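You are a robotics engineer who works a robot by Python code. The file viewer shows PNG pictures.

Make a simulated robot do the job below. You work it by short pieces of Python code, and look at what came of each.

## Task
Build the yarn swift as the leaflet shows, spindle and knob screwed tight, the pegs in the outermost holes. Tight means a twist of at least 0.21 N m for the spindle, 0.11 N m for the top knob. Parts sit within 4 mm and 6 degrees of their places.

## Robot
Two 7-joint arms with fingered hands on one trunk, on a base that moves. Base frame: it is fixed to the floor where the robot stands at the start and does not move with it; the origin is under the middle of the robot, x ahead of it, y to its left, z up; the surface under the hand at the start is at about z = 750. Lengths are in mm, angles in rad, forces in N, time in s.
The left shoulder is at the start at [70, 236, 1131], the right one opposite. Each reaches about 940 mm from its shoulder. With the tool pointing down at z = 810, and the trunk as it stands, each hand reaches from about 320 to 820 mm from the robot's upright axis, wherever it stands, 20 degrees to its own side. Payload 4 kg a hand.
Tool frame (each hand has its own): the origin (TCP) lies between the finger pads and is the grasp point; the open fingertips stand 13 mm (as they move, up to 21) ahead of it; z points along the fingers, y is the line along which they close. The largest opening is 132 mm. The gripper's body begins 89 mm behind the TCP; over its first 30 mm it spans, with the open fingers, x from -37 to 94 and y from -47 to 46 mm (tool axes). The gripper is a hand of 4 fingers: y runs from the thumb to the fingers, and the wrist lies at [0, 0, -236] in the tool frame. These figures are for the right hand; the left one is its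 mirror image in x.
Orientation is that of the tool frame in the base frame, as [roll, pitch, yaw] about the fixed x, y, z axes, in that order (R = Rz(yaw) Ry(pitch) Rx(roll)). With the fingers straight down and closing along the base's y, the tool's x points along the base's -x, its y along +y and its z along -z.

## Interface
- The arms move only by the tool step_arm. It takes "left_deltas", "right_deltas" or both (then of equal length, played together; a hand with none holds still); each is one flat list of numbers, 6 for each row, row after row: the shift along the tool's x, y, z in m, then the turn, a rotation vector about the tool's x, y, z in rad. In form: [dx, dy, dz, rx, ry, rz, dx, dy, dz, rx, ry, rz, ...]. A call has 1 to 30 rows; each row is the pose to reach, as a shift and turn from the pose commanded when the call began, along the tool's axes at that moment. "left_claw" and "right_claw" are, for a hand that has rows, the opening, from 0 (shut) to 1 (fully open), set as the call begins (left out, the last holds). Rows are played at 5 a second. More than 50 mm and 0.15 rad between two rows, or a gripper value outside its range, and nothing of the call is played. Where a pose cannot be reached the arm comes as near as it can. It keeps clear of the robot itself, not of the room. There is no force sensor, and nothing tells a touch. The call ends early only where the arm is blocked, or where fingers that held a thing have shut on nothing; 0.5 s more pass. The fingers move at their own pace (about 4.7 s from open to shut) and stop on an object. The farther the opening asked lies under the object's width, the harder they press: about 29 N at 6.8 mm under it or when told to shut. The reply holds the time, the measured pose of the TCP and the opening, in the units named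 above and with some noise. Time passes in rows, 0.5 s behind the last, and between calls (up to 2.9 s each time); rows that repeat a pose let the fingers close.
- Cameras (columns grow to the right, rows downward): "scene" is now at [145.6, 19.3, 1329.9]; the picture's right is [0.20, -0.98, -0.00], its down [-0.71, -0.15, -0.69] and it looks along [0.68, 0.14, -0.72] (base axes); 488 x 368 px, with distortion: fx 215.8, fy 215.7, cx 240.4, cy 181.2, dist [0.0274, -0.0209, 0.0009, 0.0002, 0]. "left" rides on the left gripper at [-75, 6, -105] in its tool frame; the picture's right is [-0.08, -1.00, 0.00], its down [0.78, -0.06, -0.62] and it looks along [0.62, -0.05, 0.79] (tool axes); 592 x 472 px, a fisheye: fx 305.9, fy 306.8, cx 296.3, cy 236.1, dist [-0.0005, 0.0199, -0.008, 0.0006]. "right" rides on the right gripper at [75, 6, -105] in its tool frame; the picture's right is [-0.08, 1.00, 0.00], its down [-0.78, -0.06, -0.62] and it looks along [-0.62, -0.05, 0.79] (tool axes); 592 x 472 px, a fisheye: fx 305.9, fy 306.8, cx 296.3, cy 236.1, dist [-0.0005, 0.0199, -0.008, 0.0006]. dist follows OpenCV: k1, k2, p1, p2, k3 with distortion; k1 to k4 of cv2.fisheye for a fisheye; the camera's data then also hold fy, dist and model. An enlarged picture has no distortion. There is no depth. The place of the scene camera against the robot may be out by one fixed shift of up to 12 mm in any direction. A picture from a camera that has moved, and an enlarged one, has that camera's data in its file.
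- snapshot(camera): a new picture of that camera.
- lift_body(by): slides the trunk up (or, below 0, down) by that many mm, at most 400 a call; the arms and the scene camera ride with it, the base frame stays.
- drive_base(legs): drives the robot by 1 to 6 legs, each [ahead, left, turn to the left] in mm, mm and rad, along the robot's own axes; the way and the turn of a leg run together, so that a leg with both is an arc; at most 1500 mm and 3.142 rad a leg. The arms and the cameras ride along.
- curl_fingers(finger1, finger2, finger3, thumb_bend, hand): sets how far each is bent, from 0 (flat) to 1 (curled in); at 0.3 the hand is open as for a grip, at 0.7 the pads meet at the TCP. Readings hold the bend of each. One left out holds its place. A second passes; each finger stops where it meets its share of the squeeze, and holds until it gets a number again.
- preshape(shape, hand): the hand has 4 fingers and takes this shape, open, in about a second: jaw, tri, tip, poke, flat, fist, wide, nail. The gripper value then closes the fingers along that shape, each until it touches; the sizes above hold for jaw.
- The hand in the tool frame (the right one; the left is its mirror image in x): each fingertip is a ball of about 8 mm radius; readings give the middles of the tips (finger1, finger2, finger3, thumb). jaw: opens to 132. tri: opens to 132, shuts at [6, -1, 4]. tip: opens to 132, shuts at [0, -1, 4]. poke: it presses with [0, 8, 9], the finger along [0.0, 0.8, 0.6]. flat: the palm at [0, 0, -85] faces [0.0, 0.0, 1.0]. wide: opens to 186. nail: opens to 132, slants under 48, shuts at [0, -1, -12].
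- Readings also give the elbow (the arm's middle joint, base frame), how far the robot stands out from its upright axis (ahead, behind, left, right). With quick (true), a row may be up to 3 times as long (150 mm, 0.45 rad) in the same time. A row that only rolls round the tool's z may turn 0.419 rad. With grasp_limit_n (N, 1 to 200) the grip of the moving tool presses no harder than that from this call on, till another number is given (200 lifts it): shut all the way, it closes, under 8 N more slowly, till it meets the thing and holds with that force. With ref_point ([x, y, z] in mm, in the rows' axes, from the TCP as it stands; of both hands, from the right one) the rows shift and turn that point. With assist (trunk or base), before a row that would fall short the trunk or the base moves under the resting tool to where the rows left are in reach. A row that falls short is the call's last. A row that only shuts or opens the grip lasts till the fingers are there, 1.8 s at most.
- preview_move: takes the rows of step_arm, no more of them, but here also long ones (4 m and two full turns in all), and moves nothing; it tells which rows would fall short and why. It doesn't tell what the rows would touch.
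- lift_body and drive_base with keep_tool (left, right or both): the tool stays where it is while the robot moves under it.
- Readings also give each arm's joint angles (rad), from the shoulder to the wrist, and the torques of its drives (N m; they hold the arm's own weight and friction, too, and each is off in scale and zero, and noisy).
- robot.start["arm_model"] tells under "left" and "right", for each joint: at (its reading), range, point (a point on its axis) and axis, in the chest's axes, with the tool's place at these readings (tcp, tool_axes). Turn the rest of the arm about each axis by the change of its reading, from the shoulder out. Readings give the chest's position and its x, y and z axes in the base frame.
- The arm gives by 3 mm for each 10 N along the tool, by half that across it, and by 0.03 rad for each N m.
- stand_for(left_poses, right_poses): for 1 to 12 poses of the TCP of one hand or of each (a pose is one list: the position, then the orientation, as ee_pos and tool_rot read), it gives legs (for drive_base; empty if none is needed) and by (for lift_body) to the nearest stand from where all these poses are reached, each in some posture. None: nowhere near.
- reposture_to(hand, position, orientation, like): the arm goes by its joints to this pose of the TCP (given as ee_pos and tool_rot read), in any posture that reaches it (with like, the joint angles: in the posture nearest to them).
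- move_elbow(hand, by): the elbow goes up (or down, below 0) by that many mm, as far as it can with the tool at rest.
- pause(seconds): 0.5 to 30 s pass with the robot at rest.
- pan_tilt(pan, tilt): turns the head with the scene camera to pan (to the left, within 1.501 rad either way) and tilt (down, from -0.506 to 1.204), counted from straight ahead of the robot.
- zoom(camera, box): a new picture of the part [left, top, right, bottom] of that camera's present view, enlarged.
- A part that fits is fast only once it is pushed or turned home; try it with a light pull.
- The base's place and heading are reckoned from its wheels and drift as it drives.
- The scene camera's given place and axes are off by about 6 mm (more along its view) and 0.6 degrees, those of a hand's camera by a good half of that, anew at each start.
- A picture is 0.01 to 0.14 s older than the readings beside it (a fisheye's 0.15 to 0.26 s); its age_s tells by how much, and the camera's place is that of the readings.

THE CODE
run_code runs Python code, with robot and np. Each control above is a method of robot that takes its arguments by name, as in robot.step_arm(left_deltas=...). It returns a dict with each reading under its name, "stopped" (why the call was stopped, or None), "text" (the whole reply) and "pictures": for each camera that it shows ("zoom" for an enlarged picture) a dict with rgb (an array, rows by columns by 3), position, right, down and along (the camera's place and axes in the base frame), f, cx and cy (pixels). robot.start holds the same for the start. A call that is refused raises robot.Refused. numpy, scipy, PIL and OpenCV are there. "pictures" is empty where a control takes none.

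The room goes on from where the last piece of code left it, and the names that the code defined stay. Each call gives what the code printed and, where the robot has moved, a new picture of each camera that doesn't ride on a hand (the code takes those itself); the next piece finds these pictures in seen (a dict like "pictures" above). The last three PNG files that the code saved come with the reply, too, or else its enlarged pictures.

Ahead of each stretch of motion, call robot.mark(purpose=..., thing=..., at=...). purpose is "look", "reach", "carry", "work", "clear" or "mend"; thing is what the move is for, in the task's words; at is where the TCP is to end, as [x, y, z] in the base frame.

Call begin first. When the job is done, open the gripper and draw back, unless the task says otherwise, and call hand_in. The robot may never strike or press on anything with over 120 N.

Request:
begin()

```text
The code runs in /workdir/runs/start0.
clock: 0.0
left_ee_pos: [446.2, 192.2, 1019.2]
left_tool_rot: [-3.141, -0.001, -3.142]
left_finger_gap: 131.7
left_shape: jaw
left_bend: [0.3, 0.3, 0.3, 0.3]
left_fingertips: [[-22.9, 74.1, 4.8], [-0.2, 74.4, 5.5], [22.8, 73.6, 4.9], [-0.5, -76.3, 4.3]]
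left_joint angles: [2.37, 0.691, -1.923, 2.051, -1.461, 0.613, -1.857]
left_joint torques: [21.2, -3.01, 7.5, -5.88, 0.17, -0.22, 0.03]
left_elbow: [279.8, 434.2, 1329.8]
right_ee_pos: [531.1, -175.4, 990.1]
right_tool_rot: [3.141, 0.001, 3.141]
right_finger_gap: 132.1
right_shape: jaw
right_bend: [0.3, 0.3, 0.3, 0.3]
right_fingertips: [[23.3, 74.6, 4.7], [0.1, 74.1, 4.7], [-23.2, 73.6, 4.6], [0.2, -75.2, 5.1]]
right_joint angles: [2.203, 0.538, -1.951, 1.721, -1.461, 0.52, 1.108]
right_joint torques: [15.31, -2.74, 4.43, -4.42, 0.01, 0.09, 0.04]
right_elbow: [328.0, -389.0, 1307.8]
trunk travel left (down, up): [-610.0, 330.0]
robot x, y, heading: [1.2, 1.3, 0.002]
stands out: [584.0, 288.0, 510.0, 466.0]
chest position: [4.0, 1.1, 1131.1]
chest axes: [[1.0, 0.0, -0.0035], [0.0, 1.0, -0.0002], [0.0035, 0.0002, 1.0]]
head pan, tilt: [0.206, 0.803]
at 0 s; pictures: scene
```

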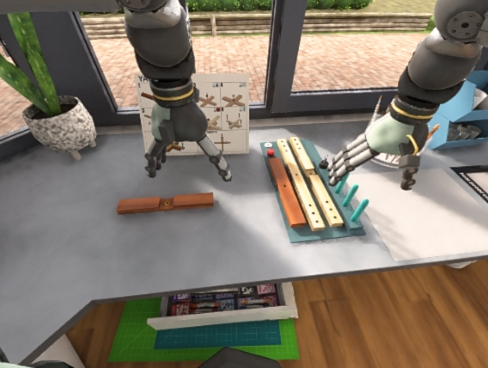

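```python
from PIL import Image
import cv2
def save(p,name):
    Image.fromarray(p['rgb']).save(name)
r=robot.zoom(camera='scene',box=[130,65,260,163]); print(r['text']); save(r['pictures']['zoom'],'a.png')
r=robot.zoom(camera='scene',box=[240,120,400,250]); save(r['pictures']['zoom'],'b.png')
r=robot.snapshot(camera='left'); print(r['pictures'].keys()); save(r['pictures']['left'],'c.png')
print({k:v for k,v in r['pictures']['left'].items() if k!='rgb'})
print(robot.start['arm_model'])
print(robot.start.keys())
```

```text
3.77 times; it has an f, cx and cy of its own
dict_keys(['left'])
{'position': array([ 519.5,  197.2, 1125.1]), 'right': array([ 7.830e-02, -9.969e-01,  6.000e-04]), 'down': array([-0.7842, -0.0612,  0.6174]), 'along': array([-0.6154, -0.0488, -0.7867]), 'f': 305.9, 'cx': 296.3, 'cy': 236.1, 'fy': 306.8, 'dist': array([-0.0005,  0.0199, -0.008 ,  0.0006]), 'model': 'fisheye', 'age_s': 0.201}
{'left': {'at': [2.36963, 0.69045, -1.92353, 2.05059, -1.46084, 0.61191, -1.8572], 'range': [[-1.15192, 2.96706], [-0.40143, 2.56563], [-2.56563, 2.56563], [0.03491, 2.51327], [-1.46608, 1.46608], [-2.00713, 2.00713], [-3.00197, 3.00197]], 'point': [[66.1, 162.1, 0.5], [66.1, 235.3, 0.6], [121.9, 301.7, 58.3], [273.0, 433.8, 199.1], [393.3, 178.9, 192.7], [436.9, 191.6, 128.7], [437.2, 191.6, 73.7]], 'axis': [[0.0, -1.0, -0.0002], [-0.719, -0.0001, 0.695], [-0.5358, -0.6368, -0.5544], [0.5218, 0.2665, -0.8104], [-0.7817, -0.2309, -0.5793], [-0.2821, 0.9594, -0.0017], [-0.0062, 0.0, 1.0]], 'slides': [False, False, False, False, False, False, False], 'tcp': [438.4, 191.6, -107.6], 'tool_axes': [[-1.0, 0.0004, -0.0062], [0.0004, 1.0, 0.0], [0.0062, 0.0, -1.0]]}, 'right': {'at': [2.2033, 0.53756, -1.9518, 1.72002, -1.46102, 0.52063, 1.10759], 'range': [[-1.15192, 2.96706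], [-0.40143, 2.56563], [-2.56563, 2.56563], [0.03491, 2.51327], [-1.46608, 1.46608], [-2.00713, 2.00713], [-3.00197, 3.00197]], 'point': [[66.1, -162.5, 0.5], [66.1, -235.7, 0.5], [138.1, -289.1, 53.6], [325.0, -388.6, 177.1], [487.7, -158.5, 167.0], [523.0, -176.0, 99.1], [523.3, -176.0, 44.1]], 'axis': [[0.0, -1.0, -0.0002], [0.594, 0.0001, -0.8045], [0.691, -0.5122, 0.5101], [-0.3982, 0.3193, 0.8599], [0.7731, -0.3879, 0.5019], [0.4472, 0.8944, 0.0024], [0.0057, -0.0002, -1.0]], 'slides': [False, False, False, False, False, False, False], 'tcp': [524.3, -176.0, -137.2], 'tool_axes': [[-1.0, 0.0004, -0.0057], [0.0004, 1.0, -0.0002], [0.0057, -0.0002, -1.0]]}}
dict_keys(['stopped', 'text', 'clock', 'left_ee_pos', 'left_tool_rot', 'left_finger_gap', 'left_shape', 'left_bend', 'left_fingertips', 'left_joint angles', 'left_joint torques', 'left_elbow', 'right_ee_pos', 'right_tool_rot', 'right_finger_gap', 'right_shape', 'right_bend', 'right_fingertips', 'right_joint angles', 'right_joint torques', 'right_elbow', 'trunk travel left (down, up)', 'robot x, y, heading', 'stands out', 'chest position', 'chest axes', 'head pan, tilt', 'pictures', 'arm_model'])
at 0 s; pictures: a.png, b.png, c.png
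```

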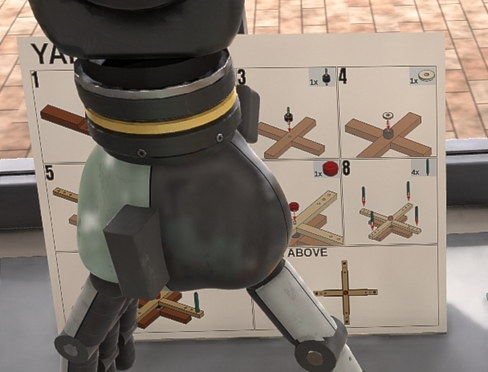

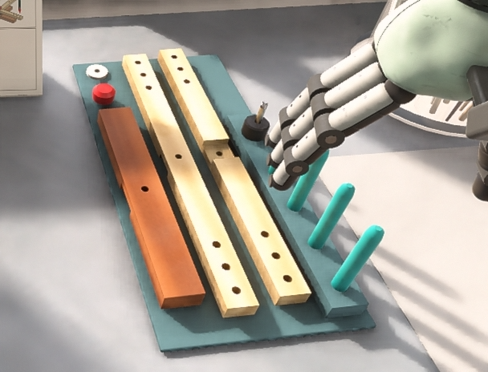

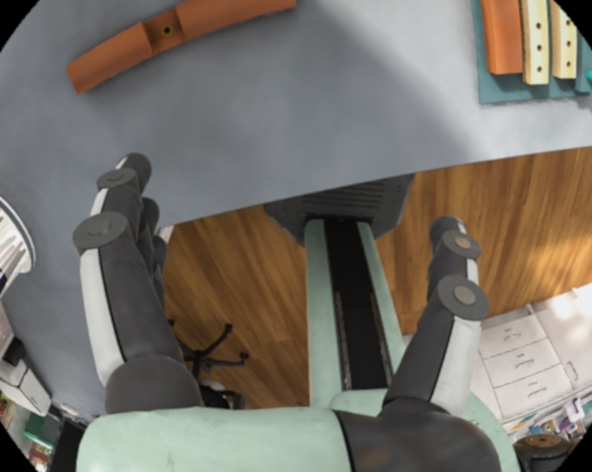

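```python
r=robot.snapshot(camera='right'); save(r['pictures']['right'],'a.png'); R0=r['pictures']['right']
print({k:v for k,v in R0.items() if k!='rgb'})
r=robot.snapshot(camera='scene'); S0=r['pictures']['scene']
print({k:v for k,v in S0.items() if k!='rgb'})
Image.fromarray(S0['rgb']).resize((1464,1104),Image.LANCZOS).save('b.png')
L0=robot.snapshot(camera='left')['pictures']['left']
```

```text
{'position': array([ 456.4, -169.8, 1094.8]), 'right': array([ 0.0772,  0.997 , -0.0021]), 'down': array([ 0.7858, -0.0596,  0.6155]), 'along': array([ 0.6136, -0.0492, -0.788 ]), 'f': 305.9, 'cx': 296.3, 'cy': 236.1, 'fy': 306.8, 'dist': array([-0.0005,  0.0199, -0.008 ,  0.0006]), 'model': 'fisheye', 'age_s': 0.238}
{'position': array([ 145.6,   19.3, 1329.9]), 'right': array([ 2.043e-01, -9.789e-01, -5.000e-04]), 'down': array([-0.7062, -0.147 , -0.6926]), 'along': array([ 0.6779,  0.1419, -0.7213]), 'f': 215.8, 'cx': 240.4, 'cy': 181.2, 'fy': 215.7, 'dist': array([ 0.0274, -0.0209,  0.0009,  0.0002,  0.    ]), 'model': 'radial', 'age_s': 0.112}
at 0 s; pictures: a.png, b.png
```

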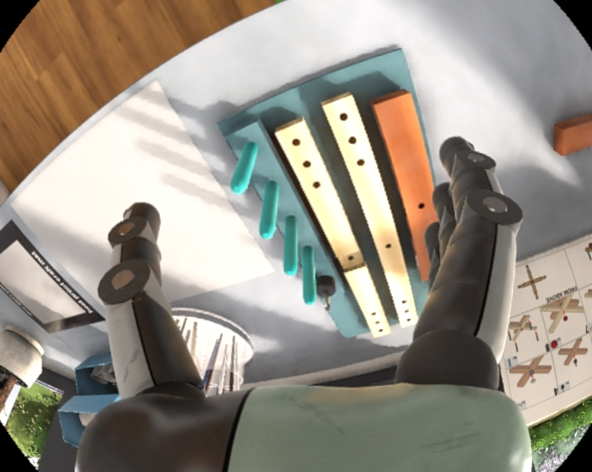

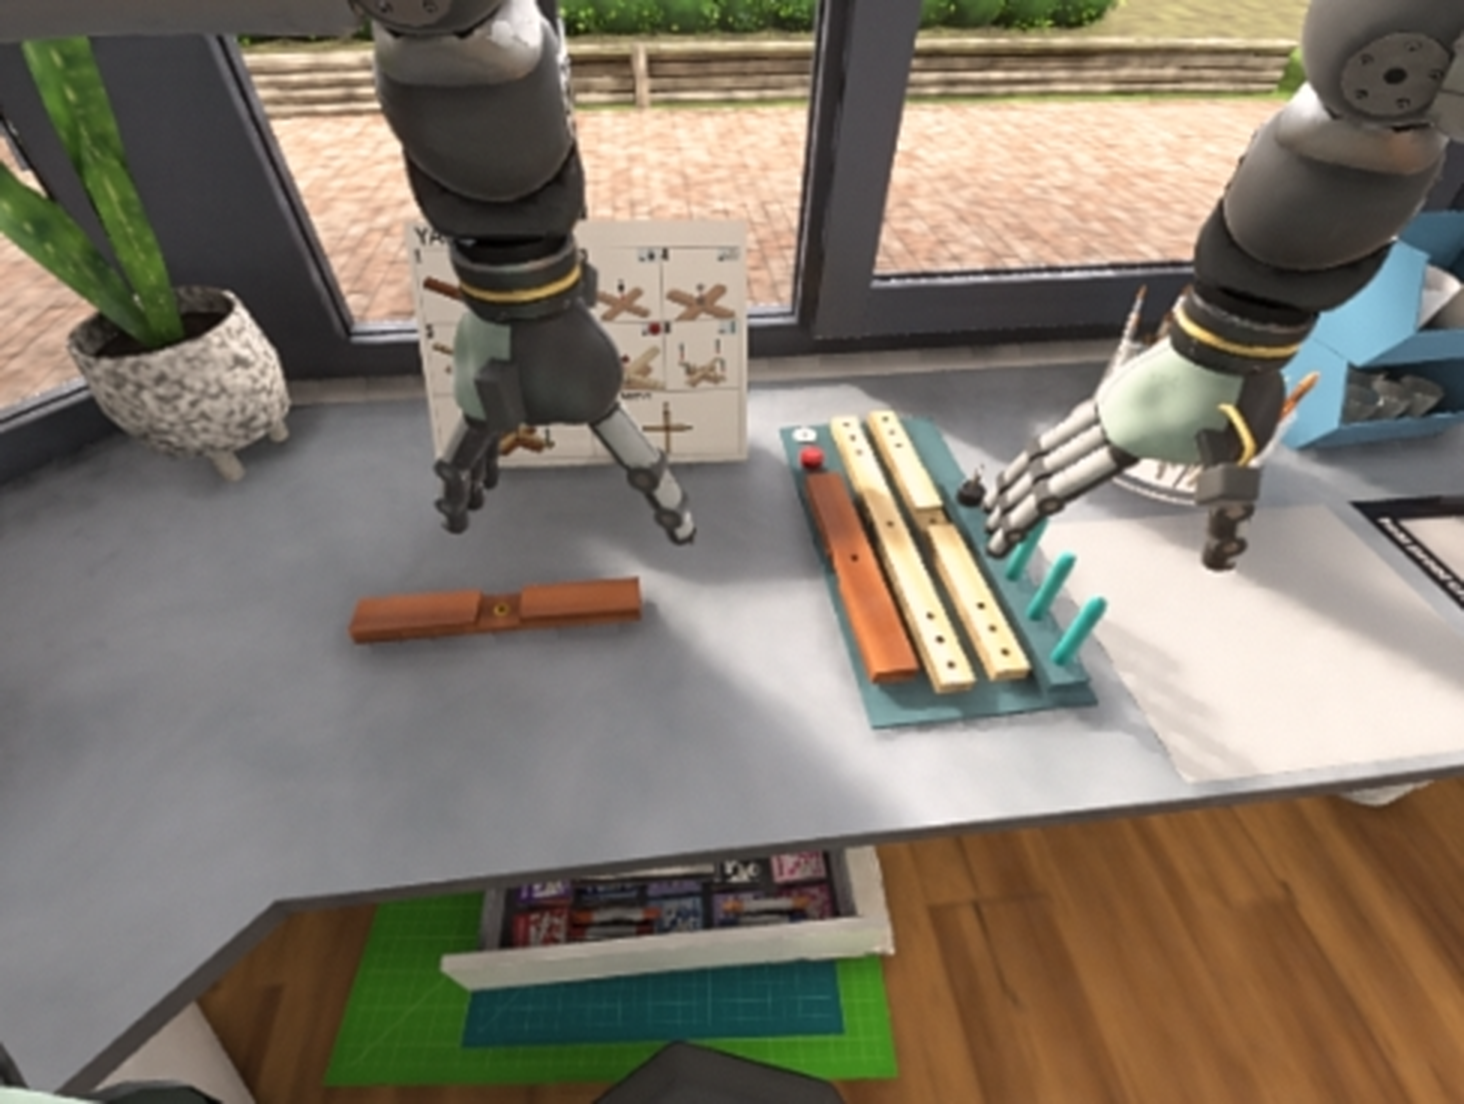

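```python
def Z(cam,box,name=None,scale=2,rot=False):
    p=robot.zoom(camera=cam,box=[int(b) for b in box])['pictures']['zoom']
    if name:
        im=Image.fromarray(p['rgb'])
        if scale!=1: im=im.resize((im.width*scale,im.height*scale),Image.LANCZOS)
        if rot: im=im.rotate(180)
        im.save(name)
    return p
p=Z('right',[440,230,592,430],'a.png',rot=True)
print({k:v for k,v in p.items() if k!='rgb'},p['rgb'].shape)
p=Z('scene',[185,70,255,123],'b.png')
p=Z('scene',[185,105,255,158],'c.png')
```

```text
{'position': array([ 456.4, -169.8, 1094.8]), 'right': array([ 0.0772,  0.997 , -0.0021]), 'down': array([ 0.7858, -0.0596,  0.6155]), 'along': array([ 0.6136, -0.0492, -0.788 ]), 'f': 272.4, 'cx': 7.7, 'cy': 7.7, 'age_s': 0.238} (592, 592, 3)
at 0 s; pictures: a.png, b.png, c.png
```

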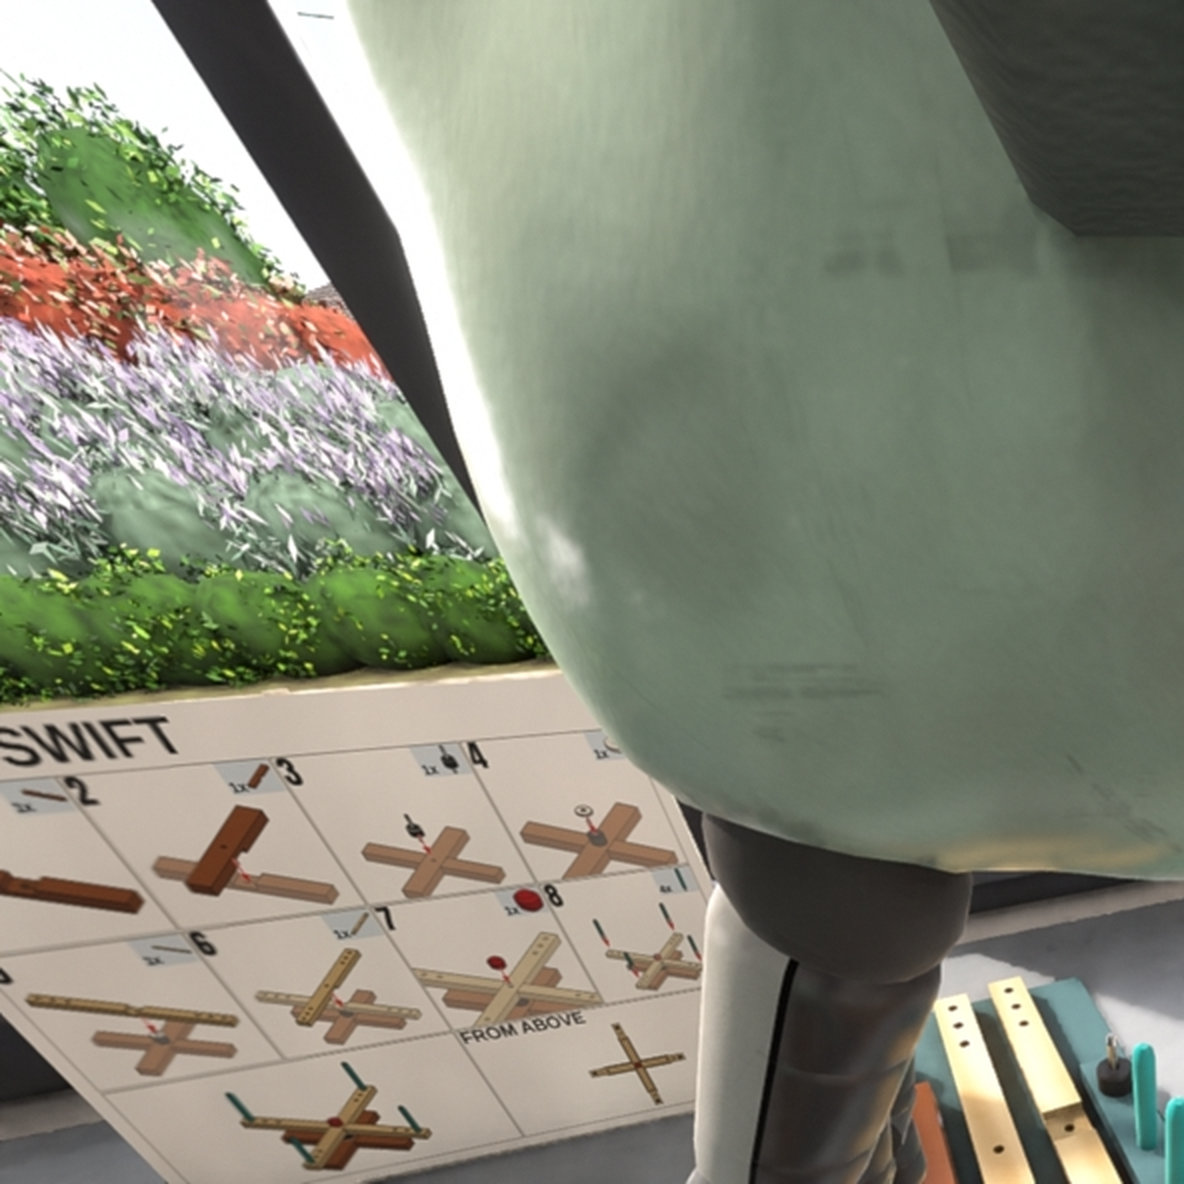

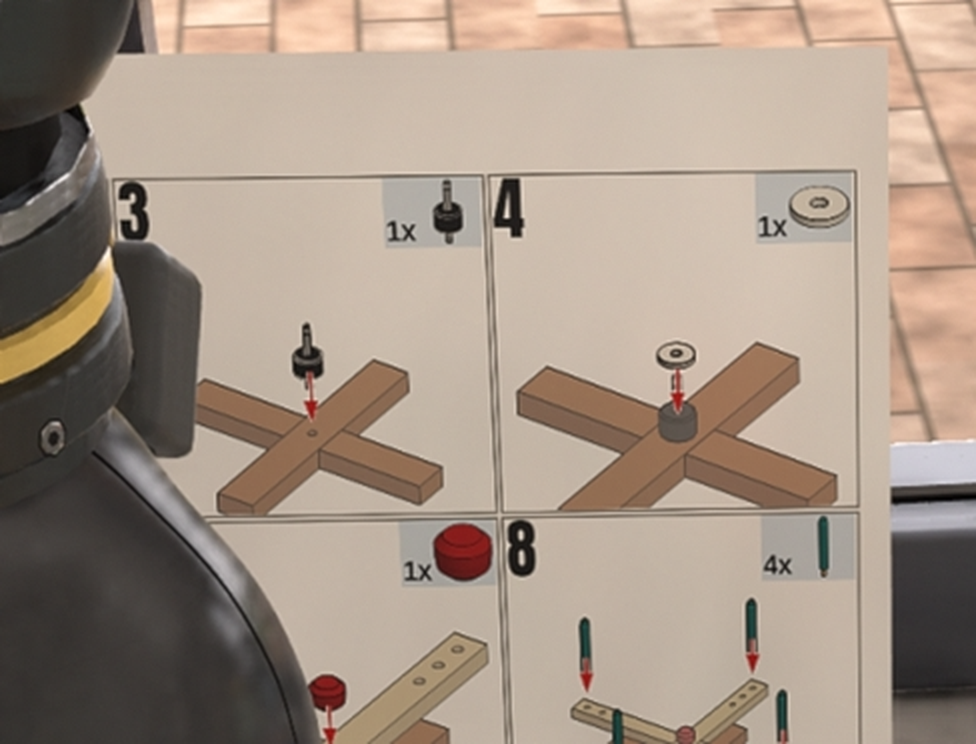

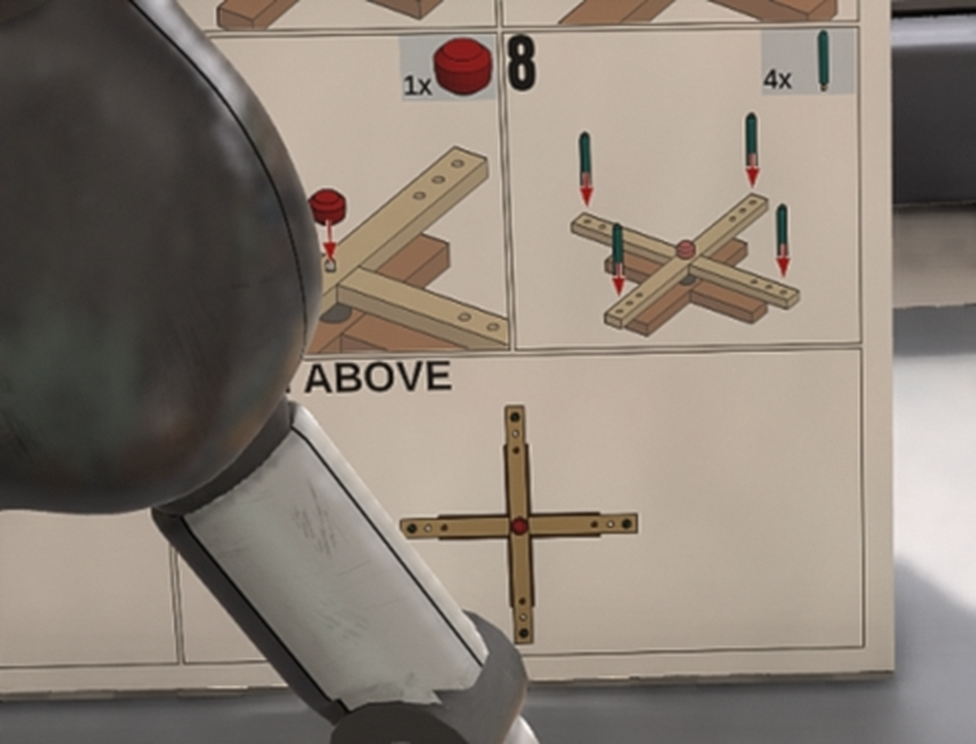

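```python
p=Z('right',[530,270,592,370],'a.png',rot=True)
ZS1=Z('scene',[255,130,335,190],'b.png')
ZS2=Z('scene',[275,180,375,255],'c.png')
for p in (ZS1,ZS2): print({k:v for k,v in p.items() if k!='rgb'},p['rgb'].shape)
```

```text
{'position': array([ 145.6,   19.3, 1329.9]), 'right': array([ 2.043e-01, -9.789e-01, -5.000e-04]), 'down': array([-0.7062, -0.147 , -0.6926]), 'along': array([ 0.6779,  0.1419, -0.7213]), 'f': 1324.2, 'cx': -89.7, 'cy': 316.2, 'age_s': 0.112} (372, 488, 3)
{'position': array([ 145.6,   19.3, 1329.9]), 'right': array([ 2.043e-01, -9.789e-01, -5.000e-04]), 'down': array([-0.7062, -0.147 , -0.6926]), 'along': array([ 0.6779,  0.1419, -0.7213]), 'f': 1063.0, 'cx': -169.9, 'cy': 8.3, 'age_s': 0.112} (372, 488, 3)
at 0 s; pictures: a.png, b.png, c.png
```

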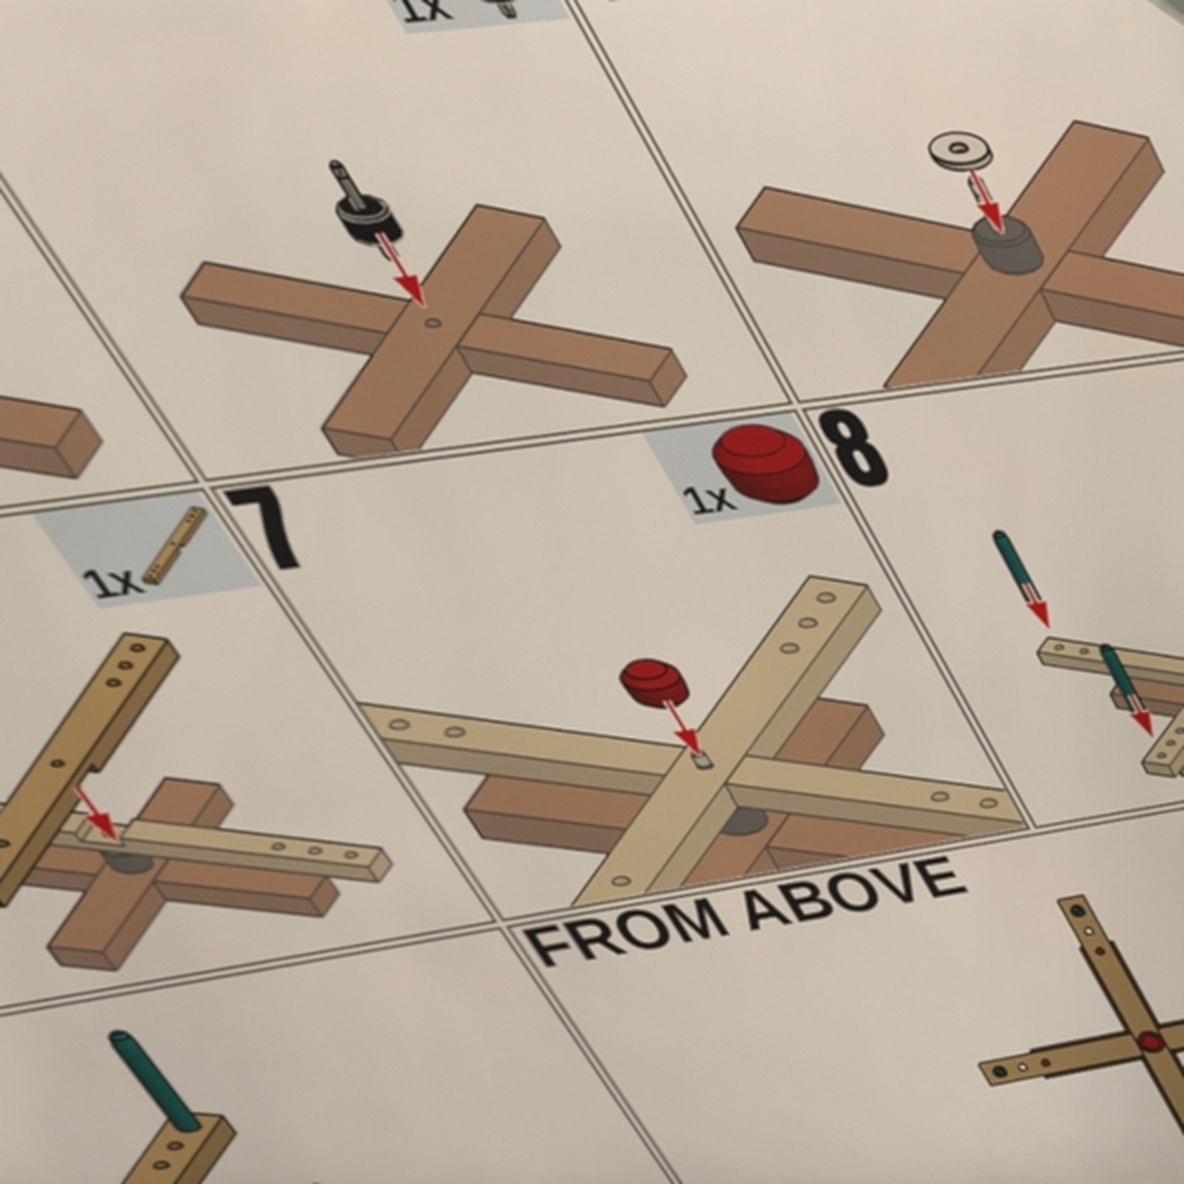

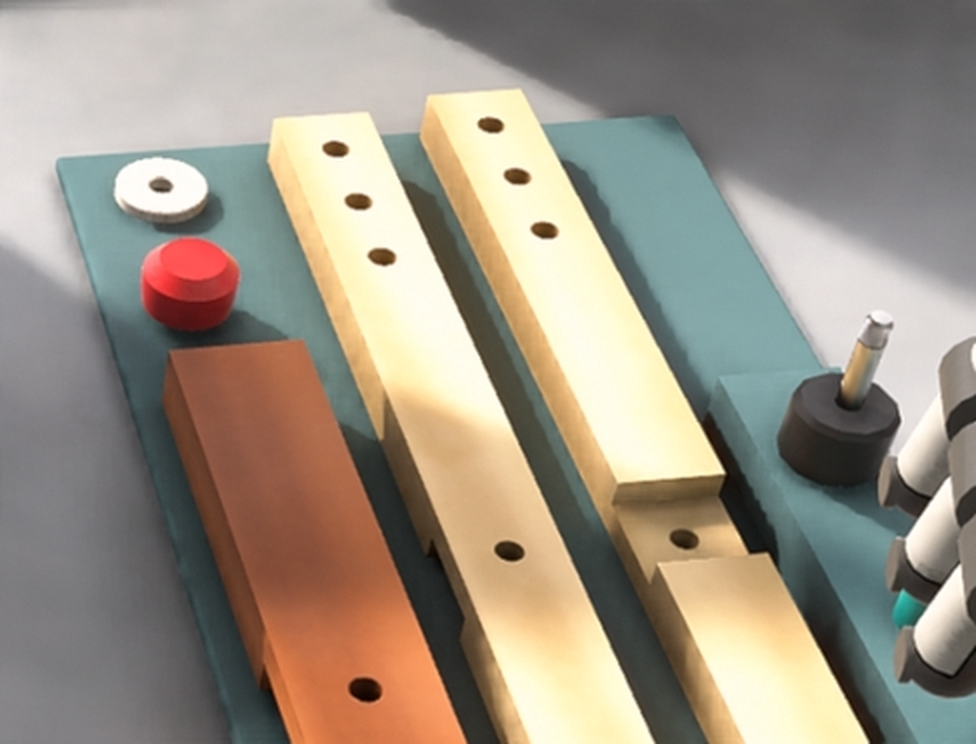

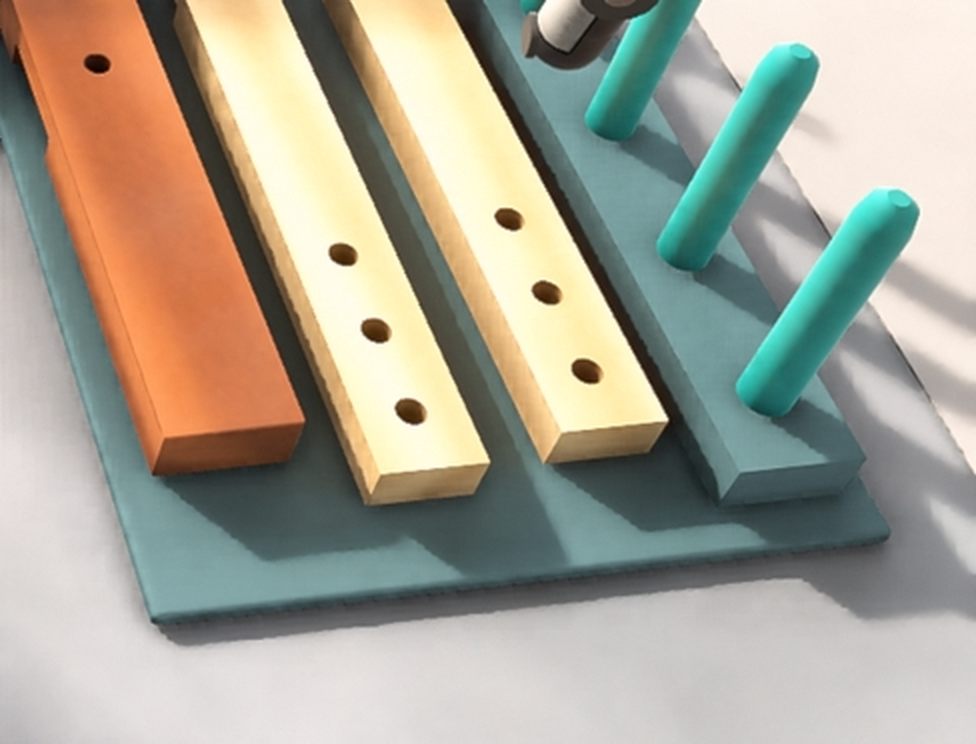

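```python
ZR1=Z('right',[220,70,440,250],'a.png')
ZR2=Z('right',[270,220,430,350],'b.png')
ZS3=Z('scene',[112,165,218,245],'c.png')
for p in (ZR1,ZR2,ZS3): print({k:v for k,v in p.items() if k!='rgb'},p['rgb'].shape)
```

```text
{'position': array([ 456.4, -169.8, 1094.8]), 'right': array([ 0.0772,  0.997 , -0.0021]), 'down': array([ 0.7858, -0.0596,  0.6155]), 'along': array([ 0.6136, -0.0492, -0.788 ]), 'f': 695.6, 'cx': 196.8, 'cy': 506.3, 'age_s': 0.238} (592, 592, 3)
{'position': array([ 456.4, -169.8, 1094.8]), 'right': array([ 0.0772,  0.997 , -0.0021]), 'down': array([ 0.7858, -0.0596,  0.6155]), 'along': array([ 0.6136, -0.0492, -0.788 ]), 'f': 1018.5, 'cx': 91.8, 'cy': 112.0, 'age_s': 0.238} (592, 592, 3)
{'position': array([ 145.6,   19.3, 1329.9]), 'right': array([ 2.043e-01, -9.789e-01, -5.000e-04]), 'down': array([-0.7062, -0.147 , -0.6926]), 'along': array([ 0.6779,  0.1419, -0.7213]), 'f': 1000.9, 'cx': 591.6, 'cy': 76.1, 'age_s': 0.112} (372, 488, 3)
at 0 s; pictures: a.png, b.png, c.png
```

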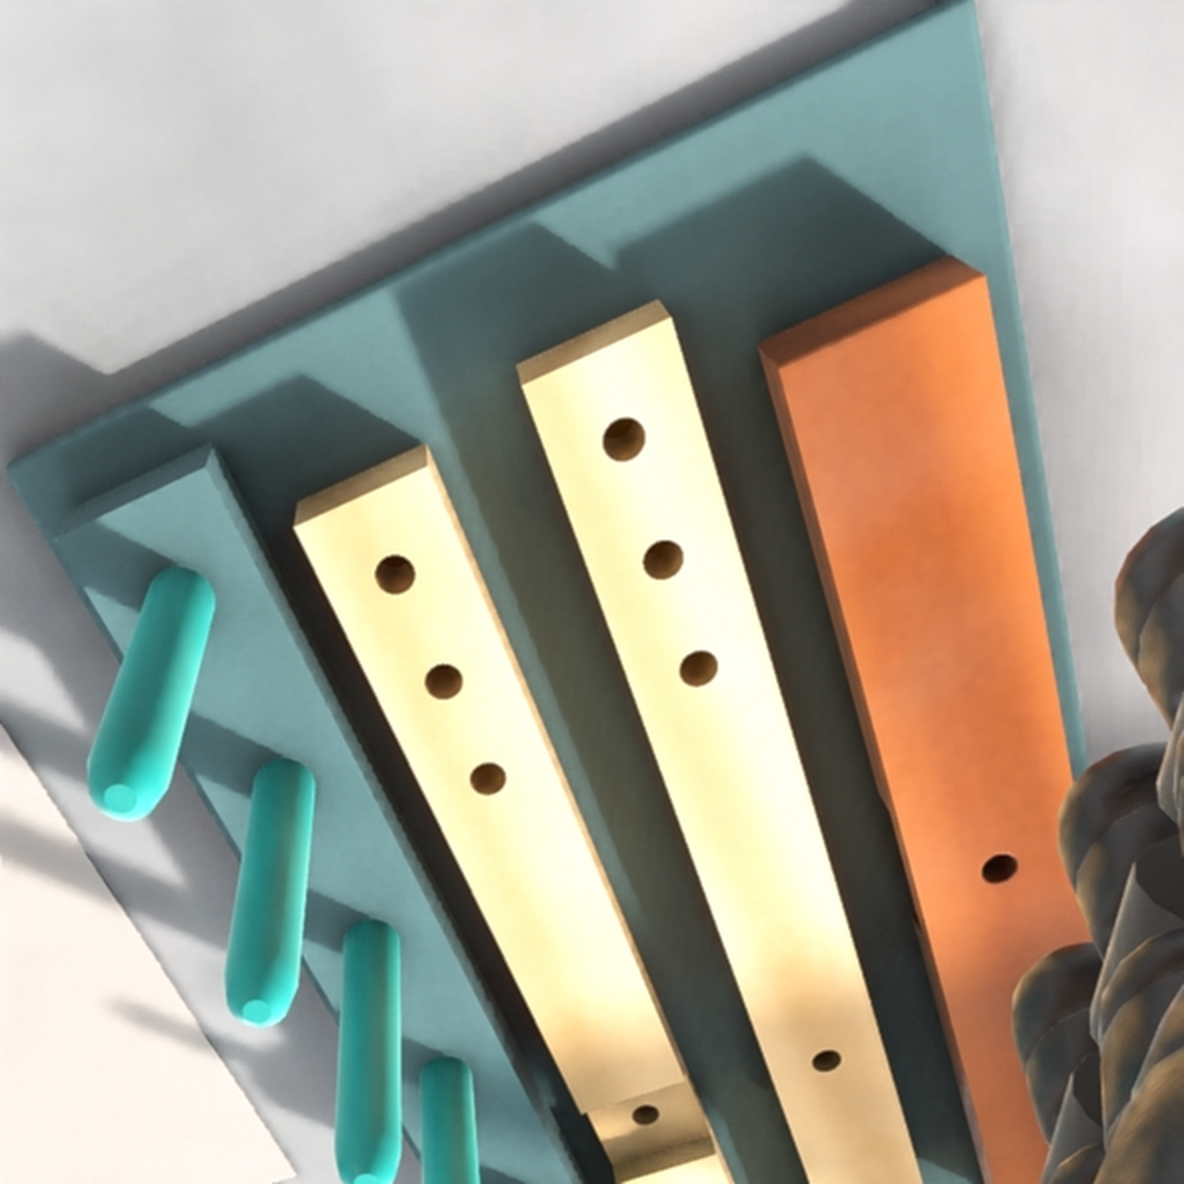

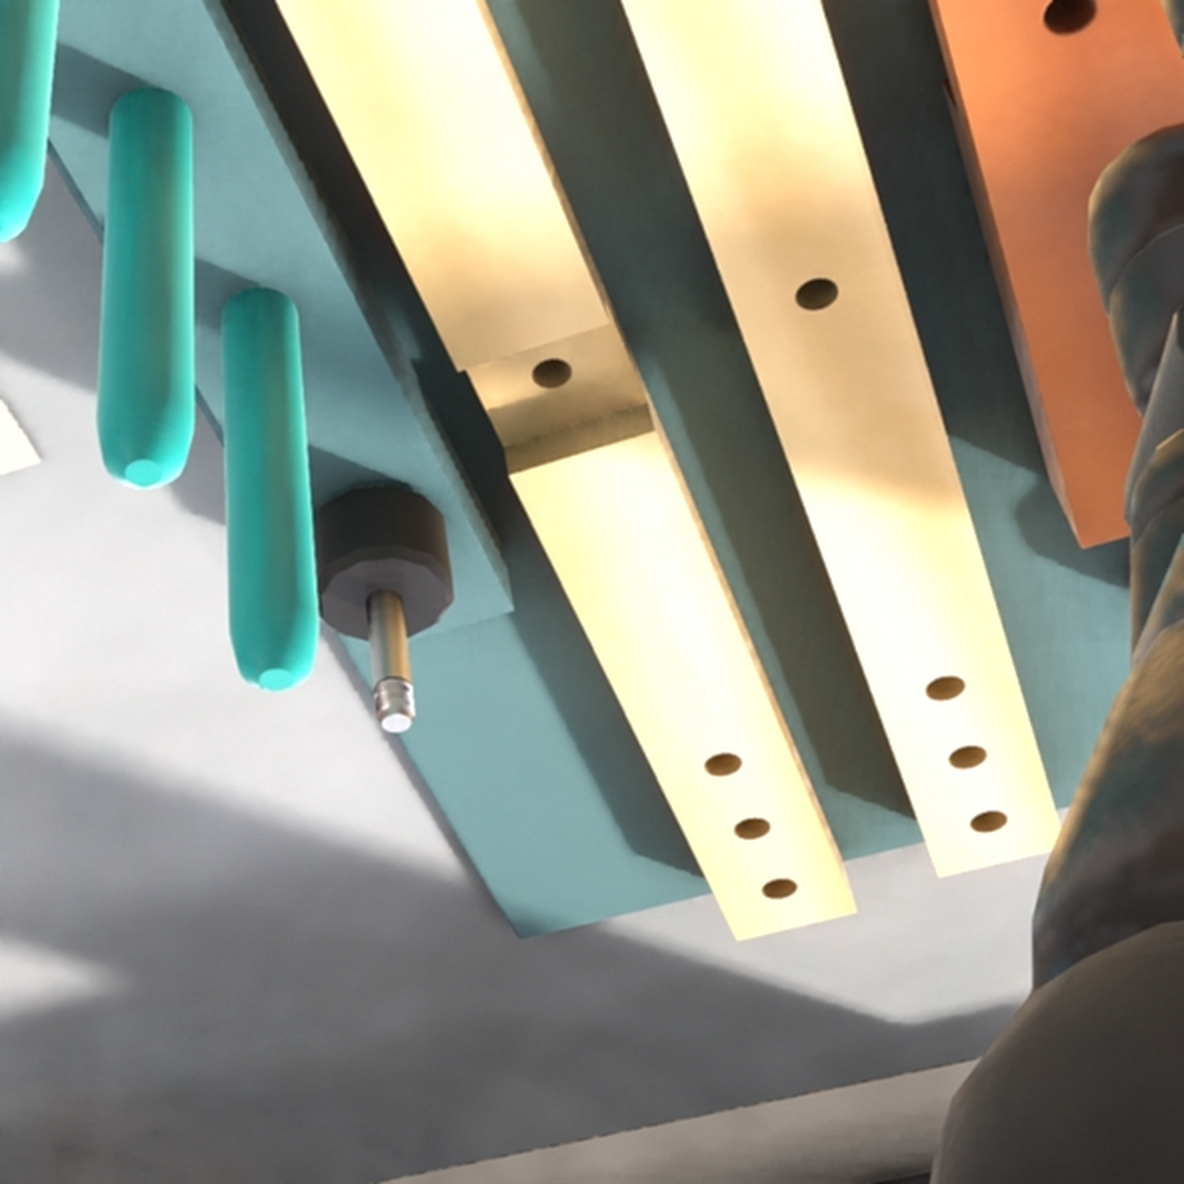

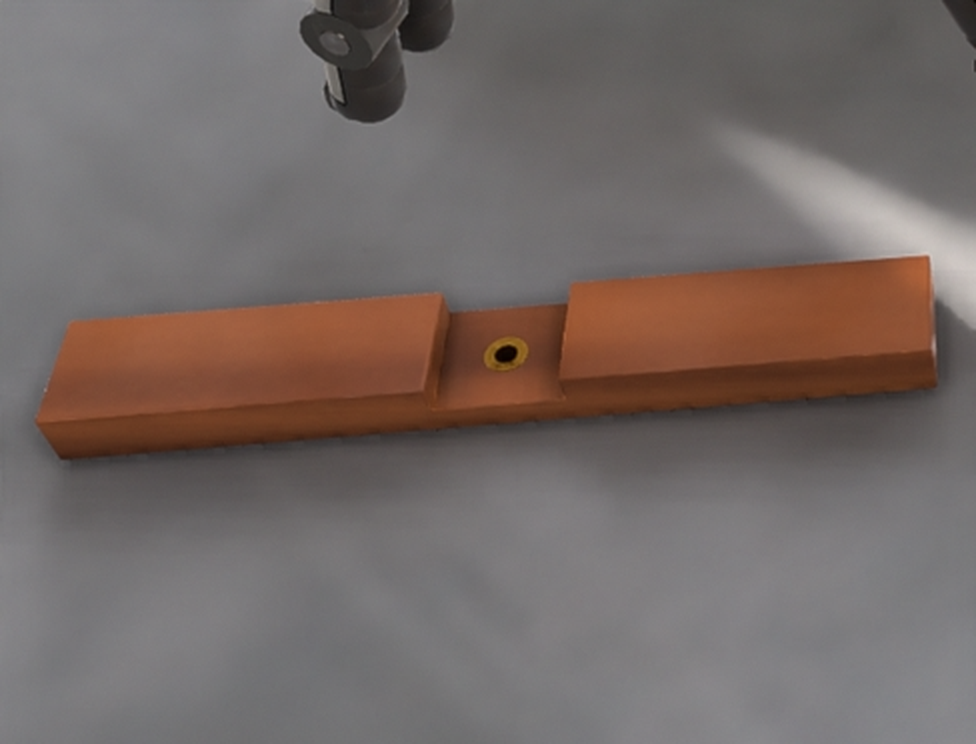

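```python
from scipy.spatial.transform import Rotation as Rot
from scipy.optimize import least_squares
np.set_printoptions(precision=2,suppress=True,linewidth=160)
def camR(p):
    M=np.array([p['right'],p['down'],p['along']]).T
    U,_,Vt=np.linalg.svd(M); return U@Vt
def raycam(p,u,v,s=2):
    u=(u+0.5)/s-0.5; v=(v+0.5)/s-0.5
    if 'model' in p and p['model']=='fisheye':
        K=np.array([[p['f'],0,p['cx']],[0,p['fy'],p['cy']],[0,0,1.]])
        q=cv2.fisheye.undistortPoints(np.array([[[u,v]]],float),K,np.array(p['dist'],float))[0,0]
    elif 'model' in p:
        K=np.array([[p['f'],0,p['cx']],[0,p['fy'],p['cy']],[0,0,1.]])
        q=cv2.undistortPoints(np.array([[[u,v]]],float),K,np.array(p['dist'],float))[0,0]
    else: q=[(u-p['cx'])/p['f'],(v-p['cy'])/p['f']]
    d=np.array([q[0],q[1],1.]); return d/np.linalg.norm(d)
def ray(p,u,v,s=2):
    return np.array(p['position'],float),camR(p)@raycam(p,u,v,s)
def onz(p,u,v,z,s=2):
    o,d=ray(p,u,v,s); return o+d*(z-o[2])/d[2]
def tri(*rays):
    A=np.zeros((3,3));b=np.zeros(3)
    for o,d in rays:
        M=np.eye(3)-np.outer(d,d);A+=M;b+=M@o
    x=np.linalg.solve(A,b)
    return x,np.array([np.linalg.norm(np.cross(x-o,d)) for o,d in rays])
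pairs={
'B2hole':[(ZS2,97,63),(ZR1,999,868)],
'A2n1':[(ZS2,410,411),(ZR1,623,439)],'A2n2':[(ZS2,375,330),(ZR1,663,559)],'A2n3':[(ZS2,342,254),(ZR1,698,668)],
'A1n1':[(ZS2,586,371),(ZR1,395,574)],'A1n2':[(ZS2,546,293),(ZR1,443,681)],'A1n3':[(ZS2,509,219),(ZR1,487,778)],
'A2c':[(ZS1,509,550),(ZR2,816,293)],'A1c':[(ZS1,683,539),(ZR2,551,372)],
'A2f1':[(ZS1,335,149),(ZR2,988,821)],'A2f2':[(ZS1,358,201),(ZR2,967,756)],'A2f3':[(ZS1,382,256),(ZR2,945,687)],
'A1f1':[(ZS1,490,124),(ZR2,779,888)],'A1f2':[(ZS1,516,176),(ZR2,752,828)],'A1f3':[(ZS1,544,230),(ZR2,723,764)],
'sptop':[(ZS1,880,317),(ZR2,396,722)],
'peg1top':[(ZS2,897,198),(ZR1,120,798)],'peg2top':[(ZS2,799,51),(ZR1,255,1011)],
'matc':[(ZS2,889,535),(ZR1,8,465)],
'rackc':[(ZS2,739,472),(ZR1,207,468)],
'B2c1':[(ZS2,163,437),(ZR1,986,275)],'B2c2':[(ZS2,305,421),(ZR1,777,366)],
'B2b1':[(ZS2,154,474),(ZR1,948,256)],'B2b2':[(ZS2,291,461),(ZR1,759,345)],
}
for k,v in pairs.items():
    print(k,*tri(*[ray(*a) for a in v]))
ZL1=Z('left',[55,0,305,110],'a.png'); print({k:v for k,v in ZL1.items() if k!='rgb'})
ZL2=Z('left',[470,0,592,115],'b.png')
ZR3=Z('right',[530,100,592,170],'c.png')
```

```text
B2hole [663.   -27.26 786.38] [2.07 2.07]
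A2n1 [ 546.42 -128.72  781.09] [1.19 1.19]
A2n2 [ 573.11 -118.92  782.93] [0.69 0.69]
A2n3 [ 600.16 -109.31  783.88] [0.13 0.13]
A1n1 [ 570.64 -180.68  784.09] [1.98 1.98]
A1n2 [ 596.8  -170.75  786.11] [1.42 1.42]
A1n3 [ 622.44 -160.89  788.62] [0.81 0.81]
A2c [726.16 -64.86 786.82] [2.77 2.77]
A1c [ 747.2  -115.83  782.  ] [2.32 2.32]
A2f1 [914.11   0.04 782.99] [5.64 5.64]
A2f2 [885.36  -9.84 783.82] [5.39 5.39]
A2f3 [856.5  -19.68 784.77] [4.98 4.98]
A1f1 [936.27 -51.17 785.29] [5.74 5.74]
A1f2 [907.36 -60.92 786.16] [5.22 5.22]
A1f3 [878.07 -70.82 787.48] [4.75 4.75]
sptop [ 773.53 -154.1   850.32] [3.31 3.31]
peg1top [ 567.12 -228.45  885.74] [3.44 3.44]
peg2top [ 607.8  -208.27  895.23] [1.59 1.59]
matc [ 546.92 -271.75  759.15] [3.71 3.71]
rackc [ 544.23 -221.03  782.47] [3.24 3.24]
B2c1 [520.48 -56.09 782.03] [0.37 0.37]
B2c2 [533.75 -97.2  784.06] [0.68 0.68]
B2b1 [520.65 -57.   761.  ] [0.15 0.15]
B2b2 [533.92 -97.07 762.67] [1.42 1.42]
{'position': array([ 519.5,  197.2, 1125.1]), 'right': array([ 0.08, -1.  ,  0.  ]), 'down': array([-0.78, -0.06,  0.62]), 'along': array([-0.62, -0.05, -0.79]), 'f': 424.8, 'cx': 576.6, 'cy': 669.6, 'age_s': 0.201}
at 0 s; pictures: a.png, b.png, c.png
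```

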